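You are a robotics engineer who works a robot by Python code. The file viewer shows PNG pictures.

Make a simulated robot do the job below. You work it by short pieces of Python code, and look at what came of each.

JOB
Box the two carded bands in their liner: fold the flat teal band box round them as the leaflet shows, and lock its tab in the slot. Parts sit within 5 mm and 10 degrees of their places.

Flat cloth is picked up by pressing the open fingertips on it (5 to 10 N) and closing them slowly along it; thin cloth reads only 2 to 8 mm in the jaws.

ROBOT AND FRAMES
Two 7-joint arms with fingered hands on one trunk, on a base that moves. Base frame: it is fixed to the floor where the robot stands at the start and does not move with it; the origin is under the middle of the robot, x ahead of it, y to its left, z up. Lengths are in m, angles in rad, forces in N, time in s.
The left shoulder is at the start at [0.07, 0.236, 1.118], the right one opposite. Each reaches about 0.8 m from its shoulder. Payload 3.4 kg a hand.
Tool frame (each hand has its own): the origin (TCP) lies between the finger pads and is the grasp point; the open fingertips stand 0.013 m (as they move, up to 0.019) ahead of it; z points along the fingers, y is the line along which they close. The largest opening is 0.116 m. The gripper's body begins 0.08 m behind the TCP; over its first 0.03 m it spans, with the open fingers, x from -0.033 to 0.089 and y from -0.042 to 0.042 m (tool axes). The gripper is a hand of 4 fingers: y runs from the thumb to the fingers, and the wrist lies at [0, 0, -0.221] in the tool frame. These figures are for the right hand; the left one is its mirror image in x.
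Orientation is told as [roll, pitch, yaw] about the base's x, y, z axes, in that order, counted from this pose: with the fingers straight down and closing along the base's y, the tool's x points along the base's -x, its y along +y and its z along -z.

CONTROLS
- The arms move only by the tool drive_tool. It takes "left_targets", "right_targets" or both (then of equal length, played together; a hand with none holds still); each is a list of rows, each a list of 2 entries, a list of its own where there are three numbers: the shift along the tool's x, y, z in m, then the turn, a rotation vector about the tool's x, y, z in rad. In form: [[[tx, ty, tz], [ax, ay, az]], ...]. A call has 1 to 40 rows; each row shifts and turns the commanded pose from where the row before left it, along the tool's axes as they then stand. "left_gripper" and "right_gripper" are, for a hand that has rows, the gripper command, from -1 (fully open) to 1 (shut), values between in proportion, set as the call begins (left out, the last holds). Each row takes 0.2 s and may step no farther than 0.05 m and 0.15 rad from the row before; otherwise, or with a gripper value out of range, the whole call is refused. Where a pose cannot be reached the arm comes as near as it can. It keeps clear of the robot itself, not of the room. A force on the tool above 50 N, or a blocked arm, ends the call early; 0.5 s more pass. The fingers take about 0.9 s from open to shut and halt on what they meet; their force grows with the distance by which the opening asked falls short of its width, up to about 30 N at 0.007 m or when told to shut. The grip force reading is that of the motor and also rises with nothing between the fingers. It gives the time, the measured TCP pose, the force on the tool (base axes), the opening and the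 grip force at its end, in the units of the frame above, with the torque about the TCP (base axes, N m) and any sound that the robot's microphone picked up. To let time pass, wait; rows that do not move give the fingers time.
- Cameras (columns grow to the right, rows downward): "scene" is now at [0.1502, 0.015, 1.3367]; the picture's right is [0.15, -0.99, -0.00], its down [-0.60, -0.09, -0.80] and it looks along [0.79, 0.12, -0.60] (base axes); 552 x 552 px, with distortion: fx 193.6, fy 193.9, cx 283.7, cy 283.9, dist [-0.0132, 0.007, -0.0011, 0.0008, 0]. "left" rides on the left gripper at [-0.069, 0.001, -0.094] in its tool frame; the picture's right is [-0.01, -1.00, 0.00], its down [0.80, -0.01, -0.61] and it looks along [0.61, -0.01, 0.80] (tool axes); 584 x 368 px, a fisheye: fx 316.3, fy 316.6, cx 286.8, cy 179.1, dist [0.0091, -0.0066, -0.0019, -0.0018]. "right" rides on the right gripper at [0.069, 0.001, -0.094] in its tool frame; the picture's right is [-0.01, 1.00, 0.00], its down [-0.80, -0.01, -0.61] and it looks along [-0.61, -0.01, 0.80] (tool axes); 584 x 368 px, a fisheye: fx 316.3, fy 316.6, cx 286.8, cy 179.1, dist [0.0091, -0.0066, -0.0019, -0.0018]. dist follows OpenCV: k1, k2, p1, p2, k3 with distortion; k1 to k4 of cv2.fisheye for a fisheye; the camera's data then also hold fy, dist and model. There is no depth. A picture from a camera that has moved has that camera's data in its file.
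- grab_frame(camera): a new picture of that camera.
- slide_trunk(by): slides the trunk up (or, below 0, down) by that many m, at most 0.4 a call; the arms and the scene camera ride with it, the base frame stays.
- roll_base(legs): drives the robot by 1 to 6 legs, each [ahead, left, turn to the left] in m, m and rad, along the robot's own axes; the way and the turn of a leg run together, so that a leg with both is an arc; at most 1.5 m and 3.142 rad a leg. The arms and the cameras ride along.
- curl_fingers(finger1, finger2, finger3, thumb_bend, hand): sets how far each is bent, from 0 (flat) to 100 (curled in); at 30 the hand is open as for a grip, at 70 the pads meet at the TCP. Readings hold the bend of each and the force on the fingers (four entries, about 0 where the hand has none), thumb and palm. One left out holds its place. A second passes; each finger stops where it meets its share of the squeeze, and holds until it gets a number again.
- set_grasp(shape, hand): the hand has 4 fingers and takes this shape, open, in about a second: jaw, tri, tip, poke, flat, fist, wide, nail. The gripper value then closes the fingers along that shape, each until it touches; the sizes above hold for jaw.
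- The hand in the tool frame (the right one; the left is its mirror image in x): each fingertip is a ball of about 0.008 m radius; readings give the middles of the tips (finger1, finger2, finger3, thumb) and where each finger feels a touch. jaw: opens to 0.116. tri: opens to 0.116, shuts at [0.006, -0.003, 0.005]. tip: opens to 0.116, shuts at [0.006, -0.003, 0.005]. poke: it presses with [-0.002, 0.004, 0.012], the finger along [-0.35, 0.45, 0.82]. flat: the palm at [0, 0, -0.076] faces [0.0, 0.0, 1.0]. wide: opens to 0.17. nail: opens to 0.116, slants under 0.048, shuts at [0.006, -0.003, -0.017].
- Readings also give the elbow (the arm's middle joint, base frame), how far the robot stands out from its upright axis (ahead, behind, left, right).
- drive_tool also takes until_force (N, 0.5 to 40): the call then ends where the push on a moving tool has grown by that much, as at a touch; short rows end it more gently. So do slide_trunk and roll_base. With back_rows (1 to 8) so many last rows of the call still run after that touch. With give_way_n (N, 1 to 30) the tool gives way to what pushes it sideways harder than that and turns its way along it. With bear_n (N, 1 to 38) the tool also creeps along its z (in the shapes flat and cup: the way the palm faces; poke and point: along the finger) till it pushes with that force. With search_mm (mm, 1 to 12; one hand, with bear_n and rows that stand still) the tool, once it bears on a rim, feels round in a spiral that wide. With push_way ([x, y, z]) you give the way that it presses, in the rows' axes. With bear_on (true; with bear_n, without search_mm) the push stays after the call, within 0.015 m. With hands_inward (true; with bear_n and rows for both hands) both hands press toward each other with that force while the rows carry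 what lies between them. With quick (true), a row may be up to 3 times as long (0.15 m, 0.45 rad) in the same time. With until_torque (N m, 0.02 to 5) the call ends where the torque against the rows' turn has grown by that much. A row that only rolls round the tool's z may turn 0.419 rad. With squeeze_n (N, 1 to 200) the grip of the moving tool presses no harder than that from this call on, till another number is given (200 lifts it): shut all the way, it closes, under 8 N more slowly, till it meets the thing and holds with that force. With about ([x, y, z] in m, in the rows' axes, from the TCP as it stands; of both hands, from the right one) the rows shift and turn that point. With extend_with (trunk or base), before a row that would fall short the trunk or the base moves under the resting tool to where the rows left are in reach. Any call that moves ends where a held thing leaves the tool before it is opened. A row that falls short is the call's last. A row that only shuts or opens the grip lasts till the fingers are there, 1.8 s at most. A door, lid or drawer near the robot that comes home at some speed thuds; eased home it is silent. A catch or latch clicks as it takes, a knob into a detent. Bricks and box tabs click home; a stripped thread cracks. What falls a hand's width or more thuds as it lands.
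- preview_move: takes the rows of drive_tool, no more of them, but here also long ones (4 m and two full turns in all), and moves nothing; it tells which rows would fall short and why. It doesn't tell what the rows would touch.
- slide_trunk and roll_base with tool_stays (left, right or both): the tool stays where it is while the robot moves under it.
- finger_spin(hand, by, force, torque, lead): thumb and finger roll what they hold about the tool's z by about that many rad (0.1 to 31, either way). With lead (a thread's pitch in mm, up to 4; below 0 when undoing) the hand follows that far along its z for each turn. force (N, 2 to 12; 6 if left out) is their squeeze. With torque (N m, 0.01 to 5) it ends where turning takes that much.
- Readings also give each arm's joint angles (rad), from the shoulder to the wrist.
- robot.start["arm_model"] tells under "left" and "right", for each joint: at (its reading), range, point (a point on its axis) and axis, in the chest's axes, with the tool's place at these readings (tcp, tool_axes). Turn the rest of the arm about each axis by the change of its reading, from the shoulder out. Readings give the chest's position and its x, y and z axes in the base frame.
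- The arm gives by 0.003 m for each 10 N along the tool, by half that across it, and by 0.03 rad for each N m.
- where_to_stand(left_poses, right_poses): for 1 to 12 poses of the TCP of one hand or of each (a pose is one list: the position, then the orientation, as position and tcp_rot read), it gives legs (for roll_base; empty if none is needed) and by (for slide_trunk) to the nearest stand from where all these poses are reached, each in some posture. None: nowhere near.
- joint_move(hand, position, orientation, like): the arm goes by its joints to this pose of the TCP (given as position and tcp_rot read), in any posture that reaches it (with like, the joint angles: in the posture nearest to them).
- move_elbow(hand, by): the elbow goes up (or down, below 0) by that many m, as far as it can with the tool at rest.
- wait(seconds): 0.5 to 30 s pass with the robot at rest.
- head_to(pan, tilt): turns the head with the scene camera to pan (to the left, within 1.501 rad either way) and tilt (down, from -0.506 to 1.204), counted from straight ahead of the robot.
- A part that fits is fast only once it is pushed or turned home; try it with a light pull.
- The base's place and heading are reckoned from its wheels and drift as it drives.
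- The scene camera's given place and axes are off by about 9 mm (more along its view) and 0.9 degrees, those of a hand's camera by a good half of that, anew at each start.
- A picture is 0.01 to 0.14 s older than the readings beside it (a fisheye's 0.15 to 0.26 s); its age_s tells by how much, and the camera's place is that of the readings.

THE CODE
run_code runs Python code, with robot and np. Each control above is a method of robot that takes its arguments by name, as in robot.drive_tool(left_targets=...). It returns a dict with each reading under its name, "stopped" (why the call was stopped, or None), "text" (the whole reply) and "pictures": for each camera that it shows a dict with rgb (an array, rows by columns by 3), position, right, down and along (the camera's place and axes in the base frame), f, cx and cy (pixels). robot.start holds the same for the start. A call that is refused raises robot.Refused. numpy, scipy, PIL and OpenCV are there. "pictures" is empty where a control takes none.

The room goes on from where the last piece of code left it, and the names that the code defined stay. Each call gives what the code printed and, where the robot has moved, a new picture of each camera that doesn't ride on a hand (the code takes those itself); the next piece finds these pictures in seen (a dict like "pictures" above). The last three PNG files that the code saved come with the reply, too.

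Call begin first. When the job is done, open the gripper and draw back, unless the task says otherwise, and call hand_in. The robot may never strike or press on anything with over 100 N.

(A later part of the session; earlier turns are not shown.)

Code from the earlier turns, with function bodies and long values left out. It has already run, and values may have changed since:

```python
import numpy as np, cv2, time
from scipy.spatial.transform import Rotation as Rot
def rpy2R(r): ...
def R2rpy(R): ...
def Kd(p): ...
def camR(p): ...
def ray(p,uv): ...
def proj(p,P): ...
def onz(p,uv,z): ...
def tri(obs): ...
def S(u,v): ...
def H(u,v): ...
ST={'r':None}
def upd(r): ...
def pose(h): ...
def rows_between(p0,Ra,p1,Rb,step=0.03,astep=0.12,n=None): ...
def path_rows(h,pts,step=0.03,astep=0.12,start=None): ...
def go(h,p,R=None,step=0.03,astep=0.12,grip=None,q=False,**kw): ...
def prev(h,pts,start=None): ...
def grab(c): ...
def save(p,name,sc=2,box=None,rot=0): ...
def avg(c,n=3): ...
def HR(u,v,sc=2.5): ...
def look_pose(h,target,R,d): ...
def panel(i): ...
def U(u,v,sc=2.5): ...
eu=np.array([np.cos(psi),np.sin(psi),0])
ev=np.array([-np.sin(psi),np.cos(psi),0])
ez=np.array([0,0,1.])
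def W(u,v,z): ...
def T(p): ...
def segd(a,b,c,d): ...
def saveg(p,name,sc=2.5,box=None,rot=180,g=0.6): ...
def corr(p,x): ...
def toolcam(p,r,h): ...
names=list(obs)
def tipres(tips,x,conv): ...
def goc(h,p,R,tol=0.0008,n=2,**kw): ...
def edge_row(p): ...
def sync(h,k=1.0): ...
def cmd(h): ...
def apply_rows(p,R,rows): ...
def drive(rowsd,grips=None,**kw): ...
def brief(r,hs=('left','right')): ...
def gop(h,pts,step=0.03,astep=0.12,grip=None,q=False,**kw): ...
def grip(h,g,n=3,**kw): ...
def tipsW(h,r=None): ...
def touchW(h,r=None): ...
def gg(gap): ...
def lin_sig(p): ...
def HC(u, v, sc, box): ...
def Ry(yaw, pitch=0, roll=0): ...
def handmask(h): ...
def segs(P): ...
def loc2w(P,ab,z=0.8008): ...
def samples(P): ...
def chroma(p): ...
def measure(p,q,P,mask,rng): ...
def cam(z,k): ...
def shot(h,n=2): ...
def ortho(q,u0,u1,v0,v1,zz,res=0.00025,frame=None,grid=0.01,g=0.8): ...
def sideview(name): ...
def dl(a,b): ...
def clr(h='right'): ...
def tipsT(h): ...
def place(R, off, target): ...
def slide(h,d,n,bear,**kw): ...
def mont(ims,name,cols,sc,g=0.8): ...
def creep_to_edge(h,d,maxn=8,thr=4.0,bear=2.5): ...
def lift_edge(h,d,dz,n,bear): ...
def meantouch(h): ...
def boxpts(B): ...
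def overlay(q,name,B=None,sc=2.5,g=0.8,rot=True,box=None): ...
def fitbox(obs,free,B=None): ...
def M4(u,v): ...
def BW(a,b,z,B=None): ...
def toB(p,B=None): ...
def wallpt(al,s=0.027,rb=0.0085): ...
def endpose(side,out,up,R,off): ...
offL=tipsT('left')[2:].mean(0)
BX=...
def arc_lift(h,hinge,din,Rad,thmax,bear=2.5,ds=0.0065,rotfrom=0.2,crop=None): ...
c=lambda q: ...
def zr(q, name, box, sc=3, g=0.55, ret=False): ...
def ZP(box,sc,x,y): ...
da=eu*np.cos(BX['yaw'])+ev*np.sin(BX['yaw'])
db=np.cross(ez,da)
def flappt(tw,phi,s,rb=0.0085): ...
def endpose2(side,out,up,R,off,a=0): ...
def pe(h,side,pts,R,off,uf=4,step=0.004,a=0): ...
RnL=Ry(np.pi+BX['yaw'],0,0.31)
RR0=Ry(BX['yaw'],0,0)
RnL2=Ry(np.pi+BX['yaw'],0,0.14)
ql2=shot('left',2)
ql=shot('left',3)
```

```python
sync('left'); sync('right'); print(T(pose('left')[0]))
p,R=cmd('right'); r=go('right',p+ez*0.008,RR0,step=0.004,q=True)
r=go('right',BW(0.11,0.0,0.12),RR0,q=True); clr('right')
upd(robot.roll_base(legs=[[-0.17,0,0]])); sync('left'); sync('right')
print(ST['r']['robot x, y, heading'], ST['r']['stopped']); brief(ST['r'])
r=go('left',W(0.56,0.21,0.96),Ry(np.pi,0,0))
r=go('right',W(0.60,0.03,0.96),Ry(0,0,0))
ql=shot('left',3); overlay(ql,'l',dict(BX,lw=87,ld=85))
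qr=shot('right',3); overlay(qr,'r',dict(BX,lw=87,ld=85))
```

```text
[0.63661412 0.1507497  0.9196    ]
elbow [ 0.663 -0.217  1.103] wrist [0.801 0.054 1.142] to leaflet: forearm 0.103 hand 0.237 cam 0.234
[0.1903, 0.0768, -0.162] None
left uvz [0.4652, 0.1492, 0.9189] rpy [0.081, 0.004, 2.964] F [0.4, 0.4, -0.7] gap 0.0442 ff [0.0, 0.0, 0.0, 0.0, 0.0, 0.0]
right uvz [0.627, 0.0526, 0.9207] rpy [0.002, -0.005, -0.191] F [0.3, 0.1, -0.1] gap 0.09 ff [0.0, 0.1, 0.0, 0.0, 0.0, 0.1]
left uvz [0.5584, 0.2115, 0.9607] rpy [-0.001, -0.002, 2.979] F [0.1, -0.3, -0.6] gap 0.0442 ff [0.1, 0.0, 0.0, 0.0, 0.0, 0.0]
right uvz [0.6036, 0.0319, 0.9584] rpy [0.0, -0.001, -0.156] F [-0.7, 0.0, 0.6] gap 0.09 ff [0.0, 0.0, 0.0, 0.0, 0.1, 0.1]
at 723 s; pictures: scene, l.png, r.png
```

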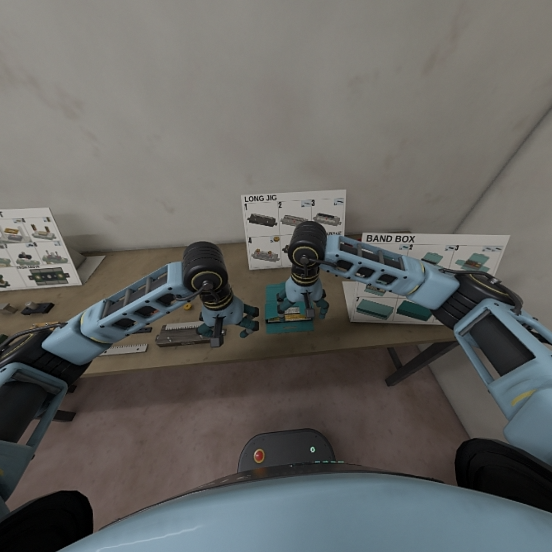

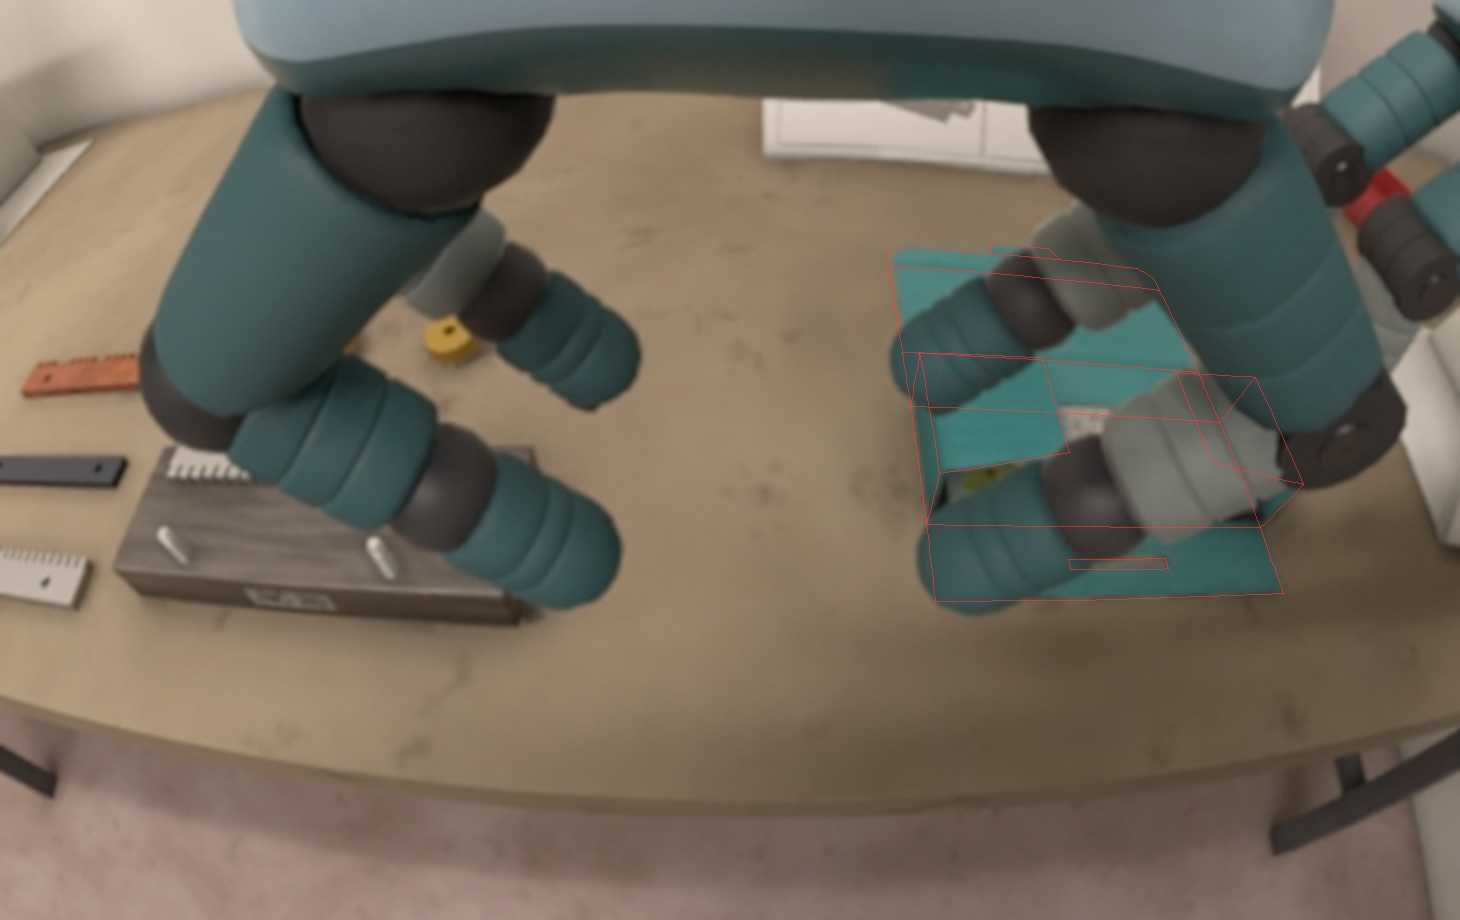

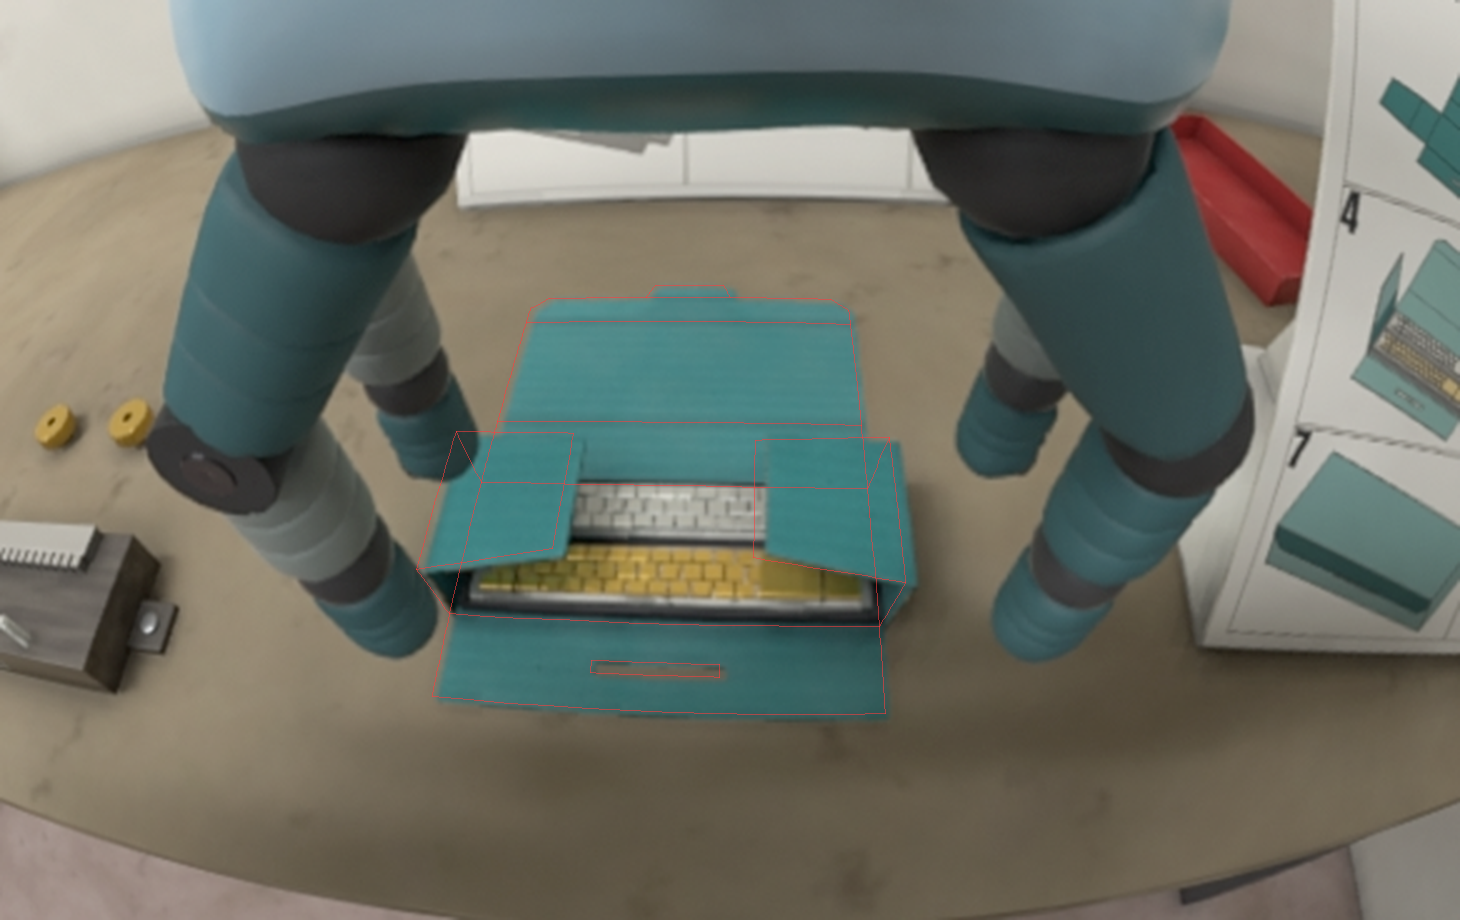

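```python
for q,pts in ((ql,[(300,765),(730,803),(1000,795),(1200,770)]),(qr,[(5,803),(200,868),(450,918),(1100,912),(1300,860),(1455,800)])):
    print([np.round(T(onz(q,HR(*p),0.8))[:2],4).tolist() for p in pts])
Bf=fitbox([(qr,'lF',HR(436,701)),(qr,'rF',HR(889,718)),(qr,'lf1',HR(429,570)),(qr,'lf2',HR(566,555)),(qr,'lb2',HR(586,438)),(qr,'rf2',HR(767,556)),(qr,'rb2',HR(766,440)),(qr,'rb1',HR(899,443)),(qr,'rf1',HR(916,585)),(qr,'lT0',HR(651,299)),(qr,'rT0',HR(738,299)),(qr,'rf0',HR(884,628))],['cu','cv','yaw','rw','rd','lw','ld'],dict(BX,lw=87,ld=85))
```

```text
[[0.5491, 0.3768], [0.5488, 0.2181], [0.5484, 0.1254], [0.549, 0.0428]]
[[0.5439, 0.3574], [0.5444, 0.2289], [0.5444, 0.1231], [0.5422, -0.0949], [0.5444, -0.1851], [0.5474, -0.2873]]
{'cu': 0.6892, 'cv': 0.0546, 'yaw': -0.0271, 'rw': 79.9535, 'rd': 91.9493, 'lw': 91.4257, 'ld': 82.6658} res [ 0.   1.  -0.5  0.1  0.6 -0.6 -0.2  0.4 -0.4 -0.1  0.5 -0.5 -0.2  0.5
 -0.1  0.9 -0.2 -0.6 -0.1  0.2  0.9 -0.  -0.1 -0.8]
at 723 s; pictures: none, as the robot has not moved
```

```python
def setB(B):
    global da,db
    BX.update(B); da=eu*np.cos(BX['yaw'])+ev*np.sin(BX['yaw']); db=np.cross(ez,da)
setB(Bf)
r=go('left',W(0.56,0.27,0.96),Ry(np.pi,0,0),q=True)
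RR0=Ry(BX['yaw'],0,0)
r=go('right',BW(0.10,0,0.12),RR0,q=True); clr('right')
r=go('right',BW(0.10,0,0.020),RR0,step=0.02,q=True); clr('right')
r=drive({'right':[[[0,0,0.002],[0,0,0]]]*2+[[[0,0,0],[0,0,0]]]*6},bear_n=5); brief(r,('right',)); print(touchW('right'))
p0,R0=pose('right')
def dragto(h,dvec,dyaw,n,bear):
    p,R=cmd(h); rows=[]; Rk=R.copy()
    for i in range(n):
        rv=Rk.T@ez*dyaw/n
        rows.append([(Rk.T@(np.array(dvec)/n)).tolist(),rv.tolist()])
        Rk=Rk@Rot.from_rotvec(rv).as_matrix()
    return drive({h:rows+[[[0,0,0],[0,0,0]]]*2},bear_n=bear,push_way=(R.T@-ez).tolist())
from scipy.spatial.transform import Rotation as Rot
r=dragto('right',-0.065*eu+0.050*ev,0.027,20,5); brief(r,('right',))
qr=shot('right',2); ql=shot('left',2)
Bg=dict(BX,cu=BX['cu']-0.065,cv=BX['cv']+0.050-0.0027,yaw=0)
overlay(ql,'l',Bg); overlay(qr,'r',Bg)
```

```text
elbow [ 0.516 -0.09   1.164] wrist [0.788 0.052 1.139] to leaflet: forearm 0.223 hand 0.231 cam 0.232
elbow [ 0.501 -0.049  1.148] wrist [0.789 0.052 1.087] to leaflet: forearm 0.224 hand 0.232 cam 0.225
right uvz [0.7872, 0.054, 0.8598] rpy [0.001, 0.003, -0.185] F [-0.8, 0.0, -0.8] gap 0.09 ff [0.1, 0.1, 0.1, 0.1, 0.1, 0.1]
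  >> right hand out of reach, approached as far as the arm can: row 2 (row 2: the arm is stretched; short by 0.0 m and 0.0 rad)
[]
right uvz [0.7136, 0.0892, 0.8236] rpy [-0.005, 0.001, -0.157] F [0.7, -0.08, 0.68] gap 0.09 ff [0.3, 0.0, 0.0, 0.1, 0.2, 0.0]
at 735 s; pictures: scene, l.png, r.png
```

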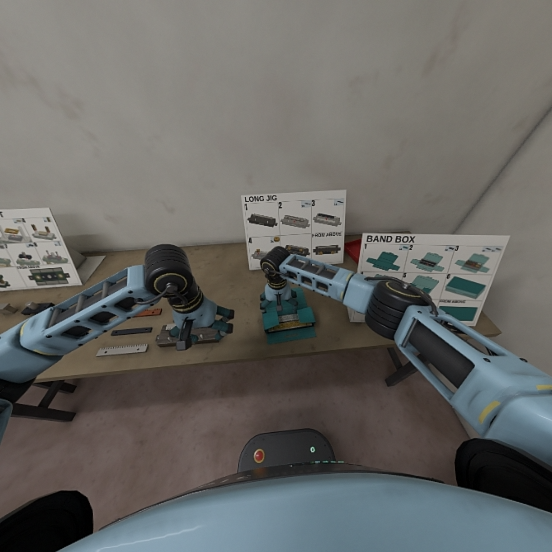

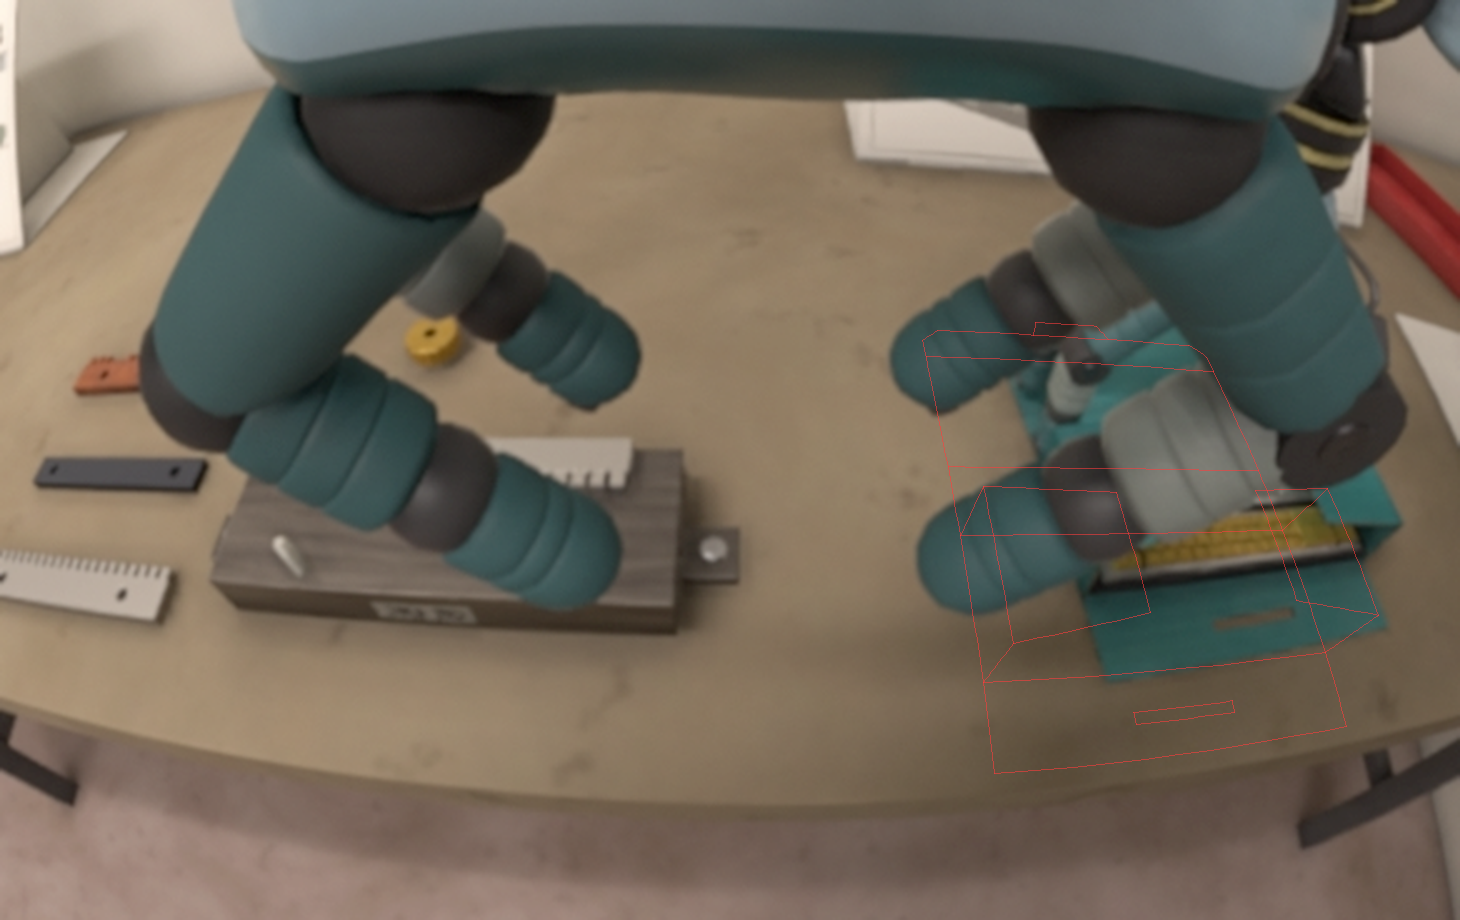

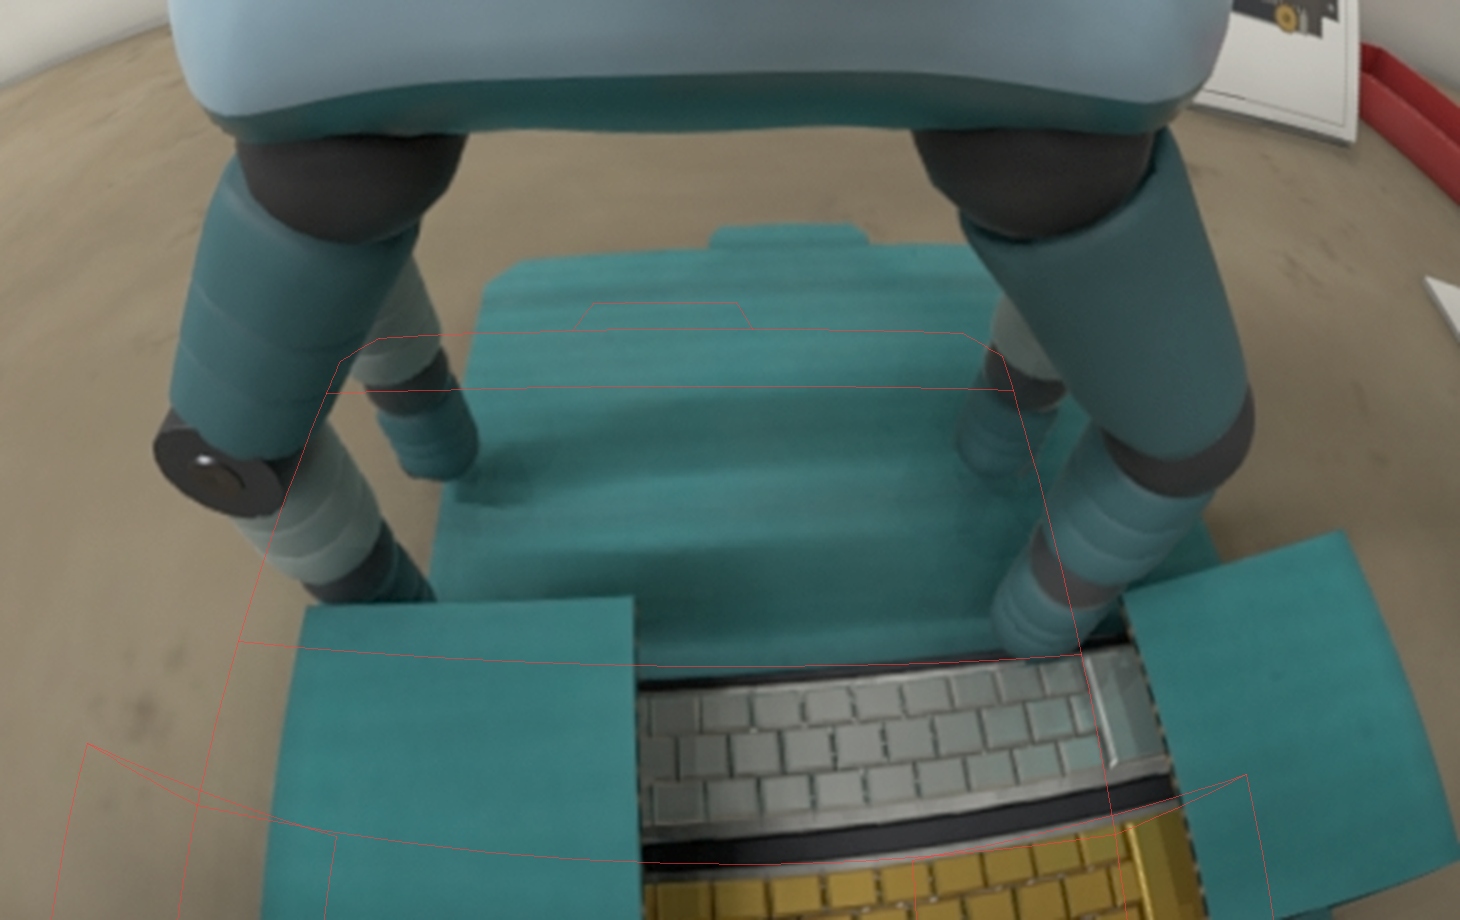

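```python
Bf=fitbox([(ql,'lF',HR(1107,682)),(ql,'rF',HR(1386,627)),(qr,'lT0',HR(708,248)),(qr,'rT0',HR(871,243)),(qr,'lB4',HR(519,263)),(qr,'lb2',HR(633,597)),(qr,'lb1',HR(305,606)),(qr,'rb2',HR(1124,594)),(qr,'rb1',HR(1340,531))],['cu','cv','yaw','rw','rd','lw','ld'],dict(BX,cu=0.665,cv=0.06,yaw=0.1))
setB(Bf); sync('right'); print(toB(pose('right')[0]))
p,R=cmd('right')
r=go('right',p+da*0.018+ez*0.004,R,step=0.006)
qr=shot('right',2); overlay(qr,'r',BX)
```

```text
{'cu': 0.6584, 'cv': 0.0583, 'yaw': 0.0709, 'rw': 86.2512, 'rd': 93.6069, 'lw': 81.8951, 'ld': 85.8545} res [ 0.9 -3.7 -1.7 -2.3 -0.6 -0.3  0.6 -0.5 -0.3  0.5  0.6 -0.4 -0.9  0.9
  0.7  0.5 -0.8  1.8]
[0.05721723 0.0269104  0.0228    ]
right uvz [0.7313, 0.0938, 0.8274] rpy [-0.005, -0.001, -0.157] F [0.1, -0.8, 1.3] gap 0.0899 ff [0.1, 0.1, 0.0, 0.0, 0.0, 0.0]
at 737 s; pictures: scene, r.png
```

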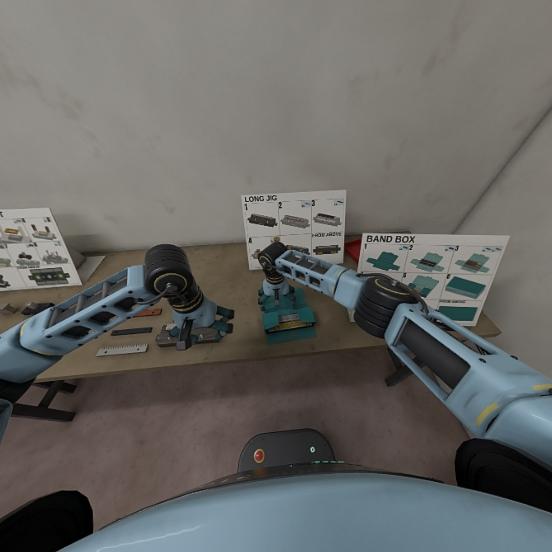

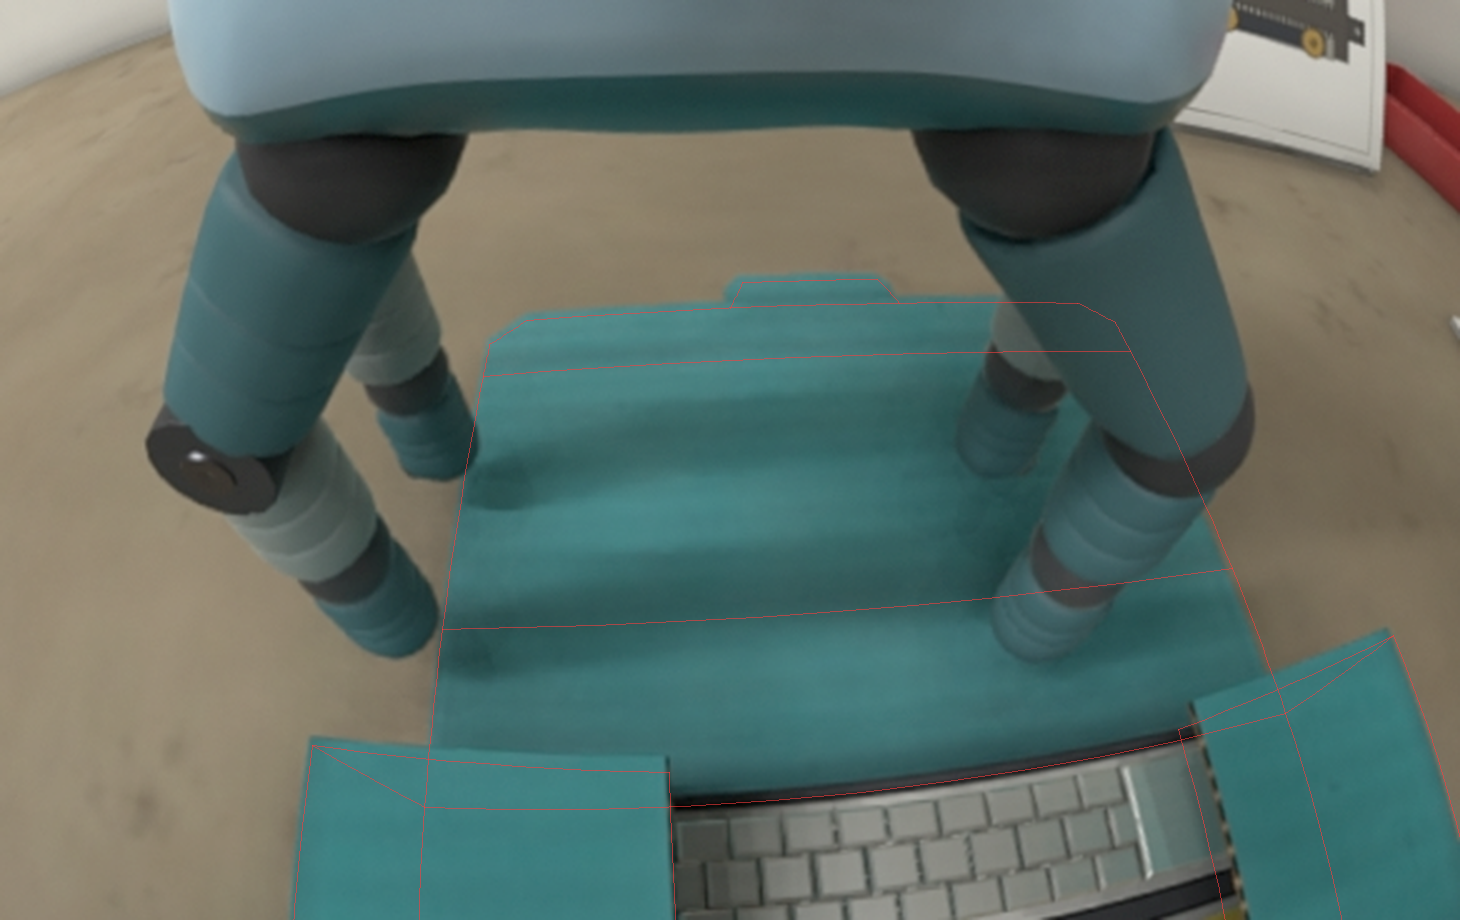

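```python
RR0=Ry(BX['yaw'],0,0)
r=go('right',BW(0.076,0,0.020),RR0,step=0.012)
r=drive({'right':[[[0,0,0.002],[0,0,0]]]*2+[[[0,0,0],[0,0,0]]]*6},bear_n=5); brief(r,('right',)); tw=touchW('right'); print(tw)
assert sum(x is not None for x in tw)>=2 and r['right_contact_force'][2]>3
p0,R0=pose('right'); ab=toB(p0)
tgt=W(0.605+ab[0],0.105+ab[1],0); d=tgt-p0; d[2]=0
r=dragto('right',d,-BX['yaw'],20,5); brief(r,('right',))
qr=shot('right',2); ql=shot('left',2)
Bg=dict(BX,cu=0.605,cv=0.105,yaw=0)
overlay(ql,'l',Bg); overlay(qr,'r',Bg)
```

```text
right uvz [0.7393, 0.0665, 0.8194] rpy [0.002, 0.0, -0.094] F [-0.1, 0.7, 0.3] gap 0.0899 ff [0.0, 0.0, 0.0, 0.1, 0.0, 0.0]
right uvz [0.738, 0.0687, 0.8137] rpy [0.002, -0.001, -0.092] F [-0.32, -0.44, 5.57] gap 0.089 ff [2.9, 0.2, 3.4, 0.1, 0.2, 0.1]
[[0.7267, 0.1279, 0.8023], None, [0.75, 0.0096, 0.8009], None]
right uvz [0.6769, 0.0911, 0.8145] rpy [-0.002, 0.002, -0.156] F [1.47, -0.48, 4.67] gap 0.0905 ff [1.0, 0.4, 0.2, 0.1, 2.8, 0.0]
at 746 s; pictures: scene, l.png, r.png
```

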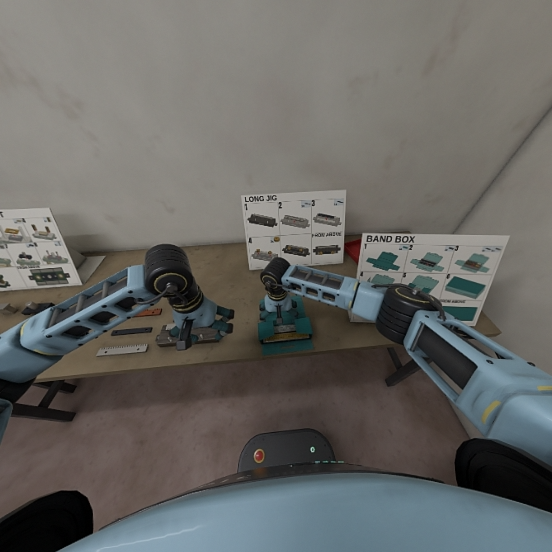

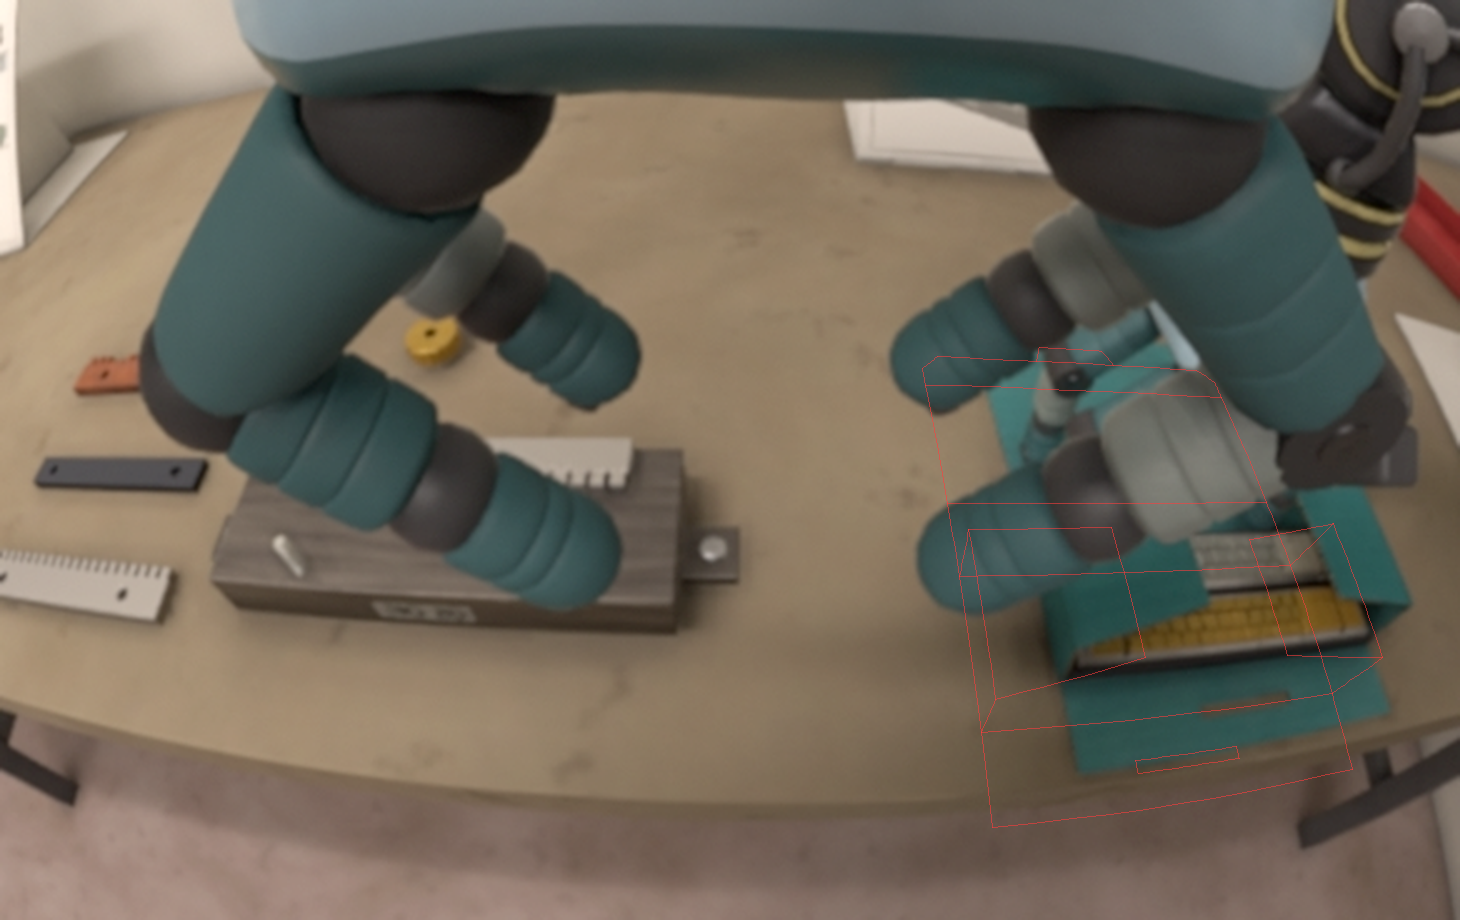

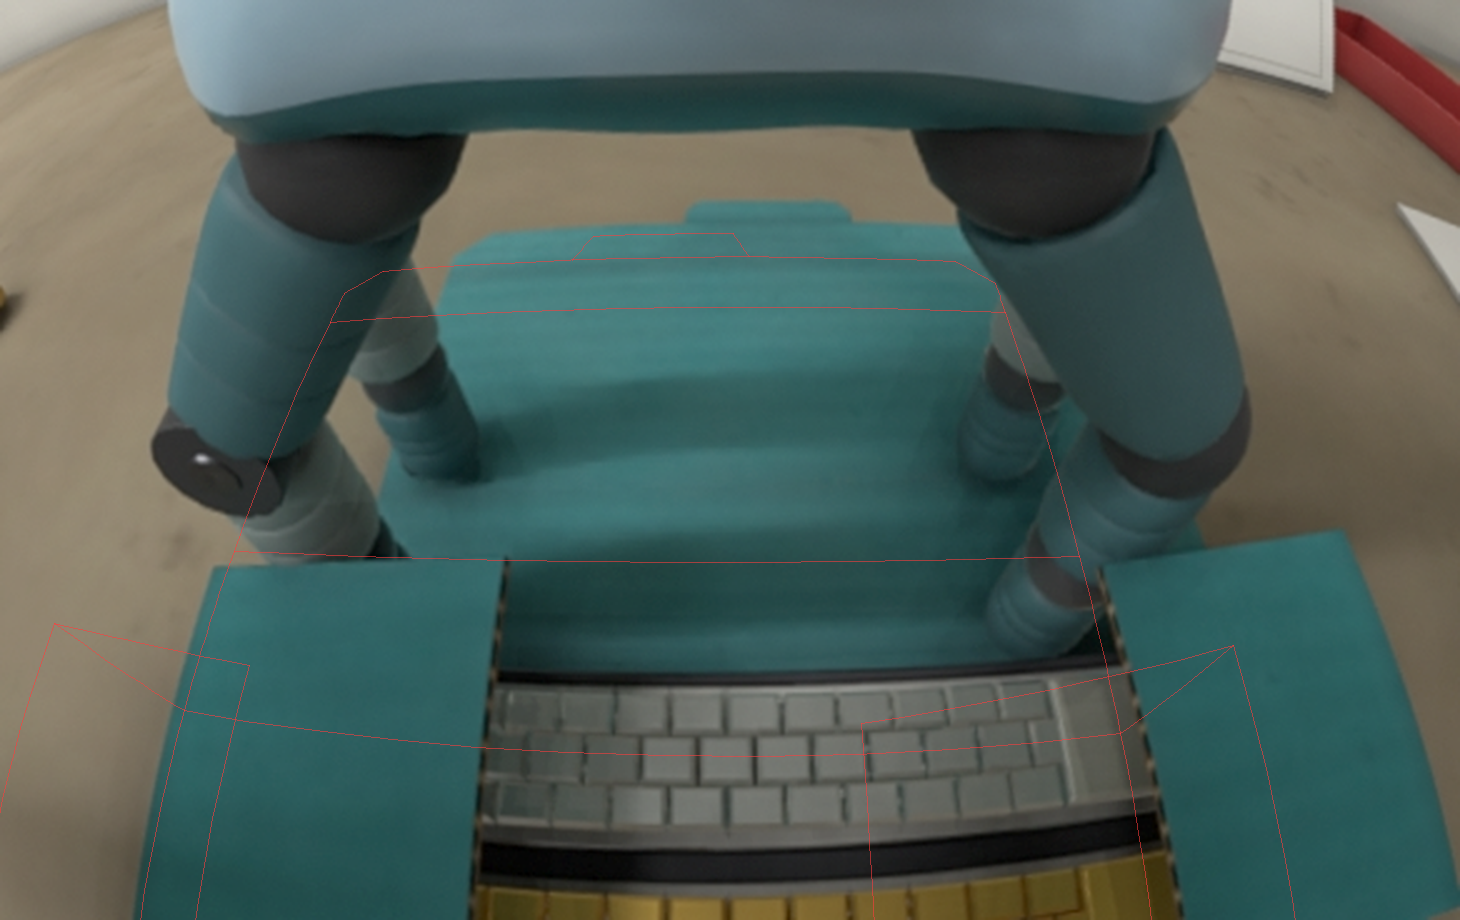

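```python
print(r['text'][:1500])
print(T(cmd('right')[0]), T(pose('right')[0]), d, T(p0))
Bf=fitbox([(ql,'lF',HR(1080,775)),(ql,'rF',HR(1390,712)),(qr,'lT0',HR(684,224)),(qr,'rT0',HR(853,223)),(qr,'lB4',HR(493,233)),(qr,'lb2',HR(508,558)),(qr,'lb1',HR(214,567)),(qr,'rb2',HR(1100,567)),(qr,'rb1',HR(1343,531))],['cu','cv','yaw','rw','rd','lw','ld'],dict(BX,cu=0.62,cv=0.08,yaw=0.0))
```

```text
t: 745.8
left_position: [0.5943, 0.1771, 0.9602]
left_tcp_rot: [-0.001, -0.001, 2.979]
left_contact_force: [-0.8, 0.1, -0.7]
left_mean force: [0.21, -0.23, -0.27]
left_torque: [-0.04, 0.0, 0.0]
left_finger_gap: 0.0442
left_finger_force: 0.0
left_shape: nail
left_bend: [59.0, 59.0, 58.0, 48.0]
left_finger forces: [0.0, 0.1, 0.1, 0.0, 0.0, 0.1]
left_fingertips: [[-0.019, 0.0286, -0.0147], [0.0193, 0.0278, -0.0157], [0.0197, -0.0278, -0.0137], [-0.0191, -0.0274, -0.0153]]
left_joint angles: [1.005, 0.867, -1.049, 2.189, -1.829, 1.827, 2.761]
left_elbow: [0.498, 0.462, 1.1128]
right_position: [0.6828, -0.0179, 0.8145]
right_tcp_rot: [-0.002, 0.002, -0.156]
right_contact_force: [0.7, -0.9, 3.5]
right_mean force: [1.47, -0.48, 4.67]
right_torque: [-0.1, 0.06, 0.07]
right_finger_gap: 0.0905
right_finger_force: 0.0
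right_shape: jaw
right_bend: [39.0, 39.0, 39.0, 38.0]
right_finger forces: [1.0, 0.4, 0.2, 0.1, 2.8, 0.0]
right_fingertips: [[0.0189, 0.0524, 0.0052], [-0.0193, 0.0531, 0.0038], [-0.0193, -0.0526, 0.0048], [0.0177, -0.053, 0.0054]]
right_touch: [[0.0179, 0.0557, 0.0116], [-0.0191, 0.0542, 0.0122], -, [0.0189, -0.0557, 0.0118]]
right_joint angles: [1.084, 0.171, -1.405, 1.192, -2.046, 1.464, 2.578]
right_elbow: [0.4627, -0.2262, 1.0812]
right joints allow a turn about the tool's z of: [0.698, -5.585]
trunk travel left (down, up): [-0.711, 0.229]
robot x, y, heading: [0.1903, 0.0768, -0.162]
stands out: [0.548, 0.263, 0.501, 0.323]
chest position: [0.1953, 0.0753, 1.2057]
ch
[0.67693058 0.0911111  0.8145    ] [0.67693058 0.0911111  0.8145    ] [-0.04569282  0.04890895  0.        ] [0.73798862 0.0686519  0.8137    ]
{'cu': 0.6204, 'cv': 0.0727, 'yaw': 0.0301, 'rw': 87.8108, 'rd': 85.7574, 'lw': 80.8547, 'ld': 84.7913} res [ 0.7 -3.2 -1.2 -2.6 -0.7  0.2 -0.4  0.5  0.5 -0.5  0.3 -0.3 -0.6  1.1
  0.1  0.1 -0.1  1.7]
at 746 s; pictures: none, as the robot has not moved
```

```python
setB(Bf); sync('right')
p,R=cmd('right'); print(toB(p))
r=go('right',p+ez*0.005+eu*0.008,R,step=0.004,q=True)
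R00=Ry(0,0,0)
r=go('right',W(0.6204+0.068,0.0727+0.001,0.8195),R00,step=0.006)
r=go('right',W(0.605+0.058,0.0727+0.001,0.8195),R00,step=0.004,until_force=4); print(touchW('right'))
r=go('left',W(0.53,0.225,0.93),Ry(np.pi-0.5,0,0),grip=-1)
qr=shot('right',2); ql=shot('left',2)
Bg=dict(BX,cu=0.605,yaw=0)
overlay(ql,'l',Bg); overlay(qr,'r',Bg)
```

```text
[0.05701082 0.016718   0.0137    ]
right uvz [0.6922, 0.0771, 0.8185] rpy [0.003, 0.002, -0.16] F [0.0, 0.4, 0.1] gap 0.0904 ff [0.1, 0.0, 0.0, 0.1, 0.0, 0.0]
right uvz [0.6681, 0.0678, 0.8179] rpy [0.003, 0.0, -0.16] F [0.9, -0.5, -0.7] gap 0.0904 ff [0.3, 0.0, 0.0, 0.0, 0.4, 0.0]
[[0.6573, 0.1289, 0.8428], None, None, [0.6271, 0.0212, 0.8379]]
left uvz [0.5439, 0.2204, 0.9292] rpy [0.003, 0.003, 2.488] F [0.1, 0.5, -0.8] gap 0.1154 ff [0.0, 0.0, 0.1, 0.0, 0.0, 0.1]
at 752 s; pictures: scene, l.png, r.png
```

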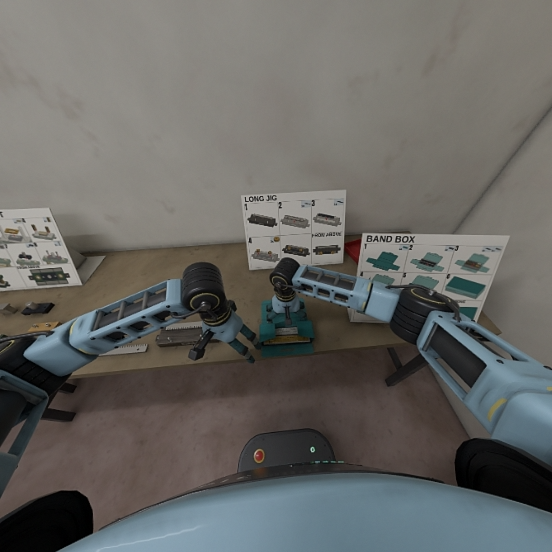

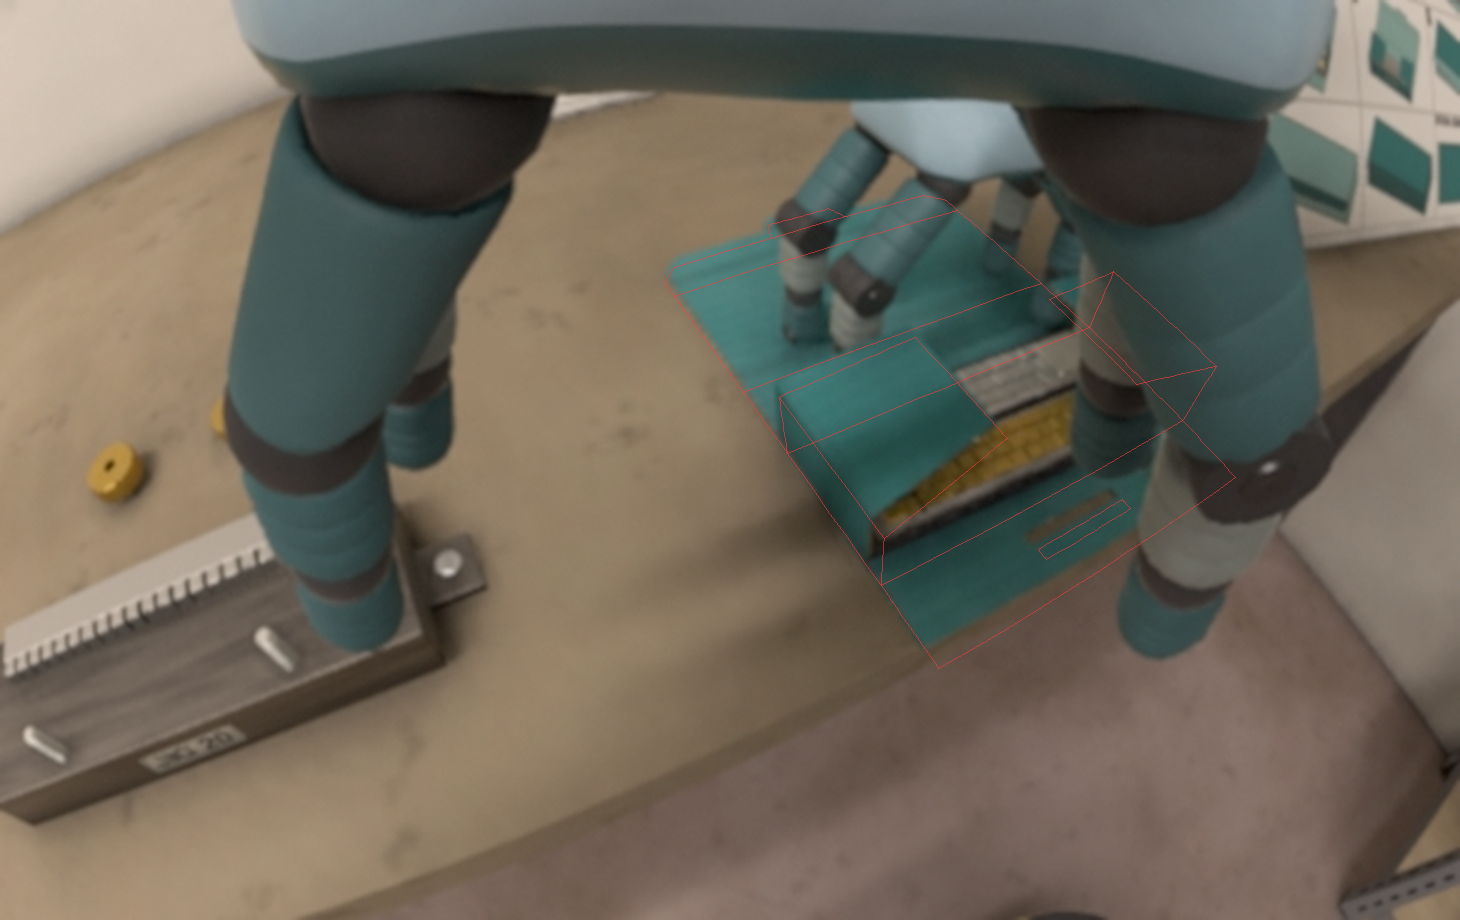

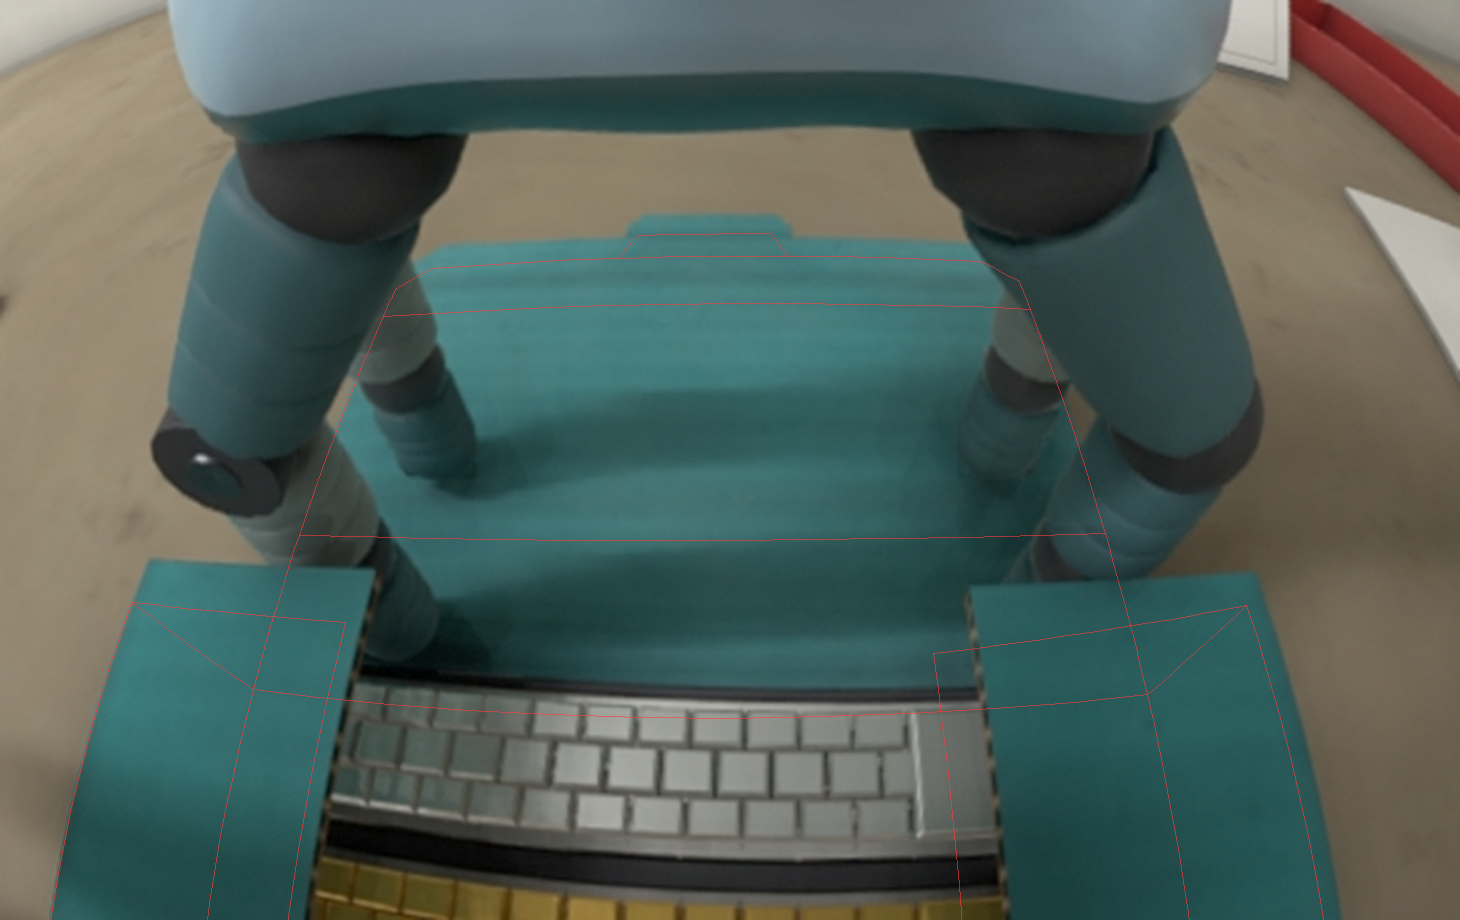

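```python
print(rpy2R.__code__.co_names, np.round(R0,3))
R0=np.diag([-1.,1.,-1.]); sync('left'); sync('right')
print(touchW('right'))
import types
used=set()
for n_,f_ in list(globals().items()):
    if isinstance(f_,types.FunctionType):
        def names(co):
            s=set(co.co_names)
            for c_ in co.co_consts:
                if isinstance(c_,types.CodeType): s|=names(c_)
            return s
        used|={x for x in names(f_.__code__) if x in globals() and not callable(globals()[x]) and not isinstance(globals()[x],types.ModuleType)}
print(sorted(used))
Bf=fitbox([(ql,'lF',HR(925,647)),(ql,'lf0',HR(869,560)),(ql,'lf1',HR(870,521)),(ql,'lb1',HR(775,383)),(qr,'lT0',HR(626,238)),(qr,'rT0',HR(794,237)),(qr,'lB4',HR(452,246)),(qr,'lb2',HR(378,570)),(qr,'lb1',HR(150,560)),(qr,'rb2',HR(968,589)),(qr,'rb1',HR(1255,574))],['cu','cv','yaw','rw','rd','lw','ld'],dict(BX,cu=0.612,cv=0.072,yaw=0.0))
print([np.round(T(onz(ql,HR(*p_),0.8))[:2],4).tolist() for p_ in [(400,868),(700,745),(925,648)]])
```

```text
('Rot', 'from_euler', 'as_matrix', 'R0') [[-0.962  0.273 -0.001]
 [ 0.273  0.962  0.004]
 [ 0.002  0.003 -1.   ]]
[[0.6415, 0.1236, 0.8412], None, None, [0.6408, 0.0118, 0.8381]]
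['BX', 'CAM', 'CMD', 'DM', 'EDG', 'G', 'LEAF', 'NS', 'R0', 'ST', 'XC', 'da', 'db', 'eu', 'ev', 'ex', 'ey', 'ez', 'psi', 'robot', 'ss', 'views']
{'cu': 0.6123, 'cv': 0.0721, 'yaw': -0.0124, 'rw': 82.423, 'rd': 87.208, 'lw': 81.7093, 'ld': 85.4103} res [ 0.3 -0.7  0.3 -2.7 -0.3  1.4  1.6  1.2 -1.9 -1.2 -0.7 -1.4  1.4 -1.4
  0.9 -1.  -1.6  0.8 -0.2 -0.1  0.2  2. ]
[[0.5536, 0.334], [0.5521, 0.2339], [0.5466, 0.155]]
at 752 s; pictures: none, as the robot has not moved
```

```python
setB(Bf)
R00=Ry(0,0,0)
p,R=cmd('right')
r=go('right',p-eu*0.018,R00,step=0.003,until_force=4); print(touchW('right'))
qr=shot('right',2); ql=shot('left',2)
Bg=dict(BX,cu=0.5943)
overlay(ql,'l',Bg)
```

```text
right uvz [0.6511, 0.0681, 0.8176] rpy [-0.002, -0.002, -0.167] F [1.1, 0.1, 0.0] gap 0.0903 ff [0.5, 0.0, 0.0, 0.0, 0.3, 0.1]
[[0.6254, 0.1229, 0.8411], None, None, [0.6239, 0.0137, 0.8395]]
at 754 s; pictures: scene, l.png
```

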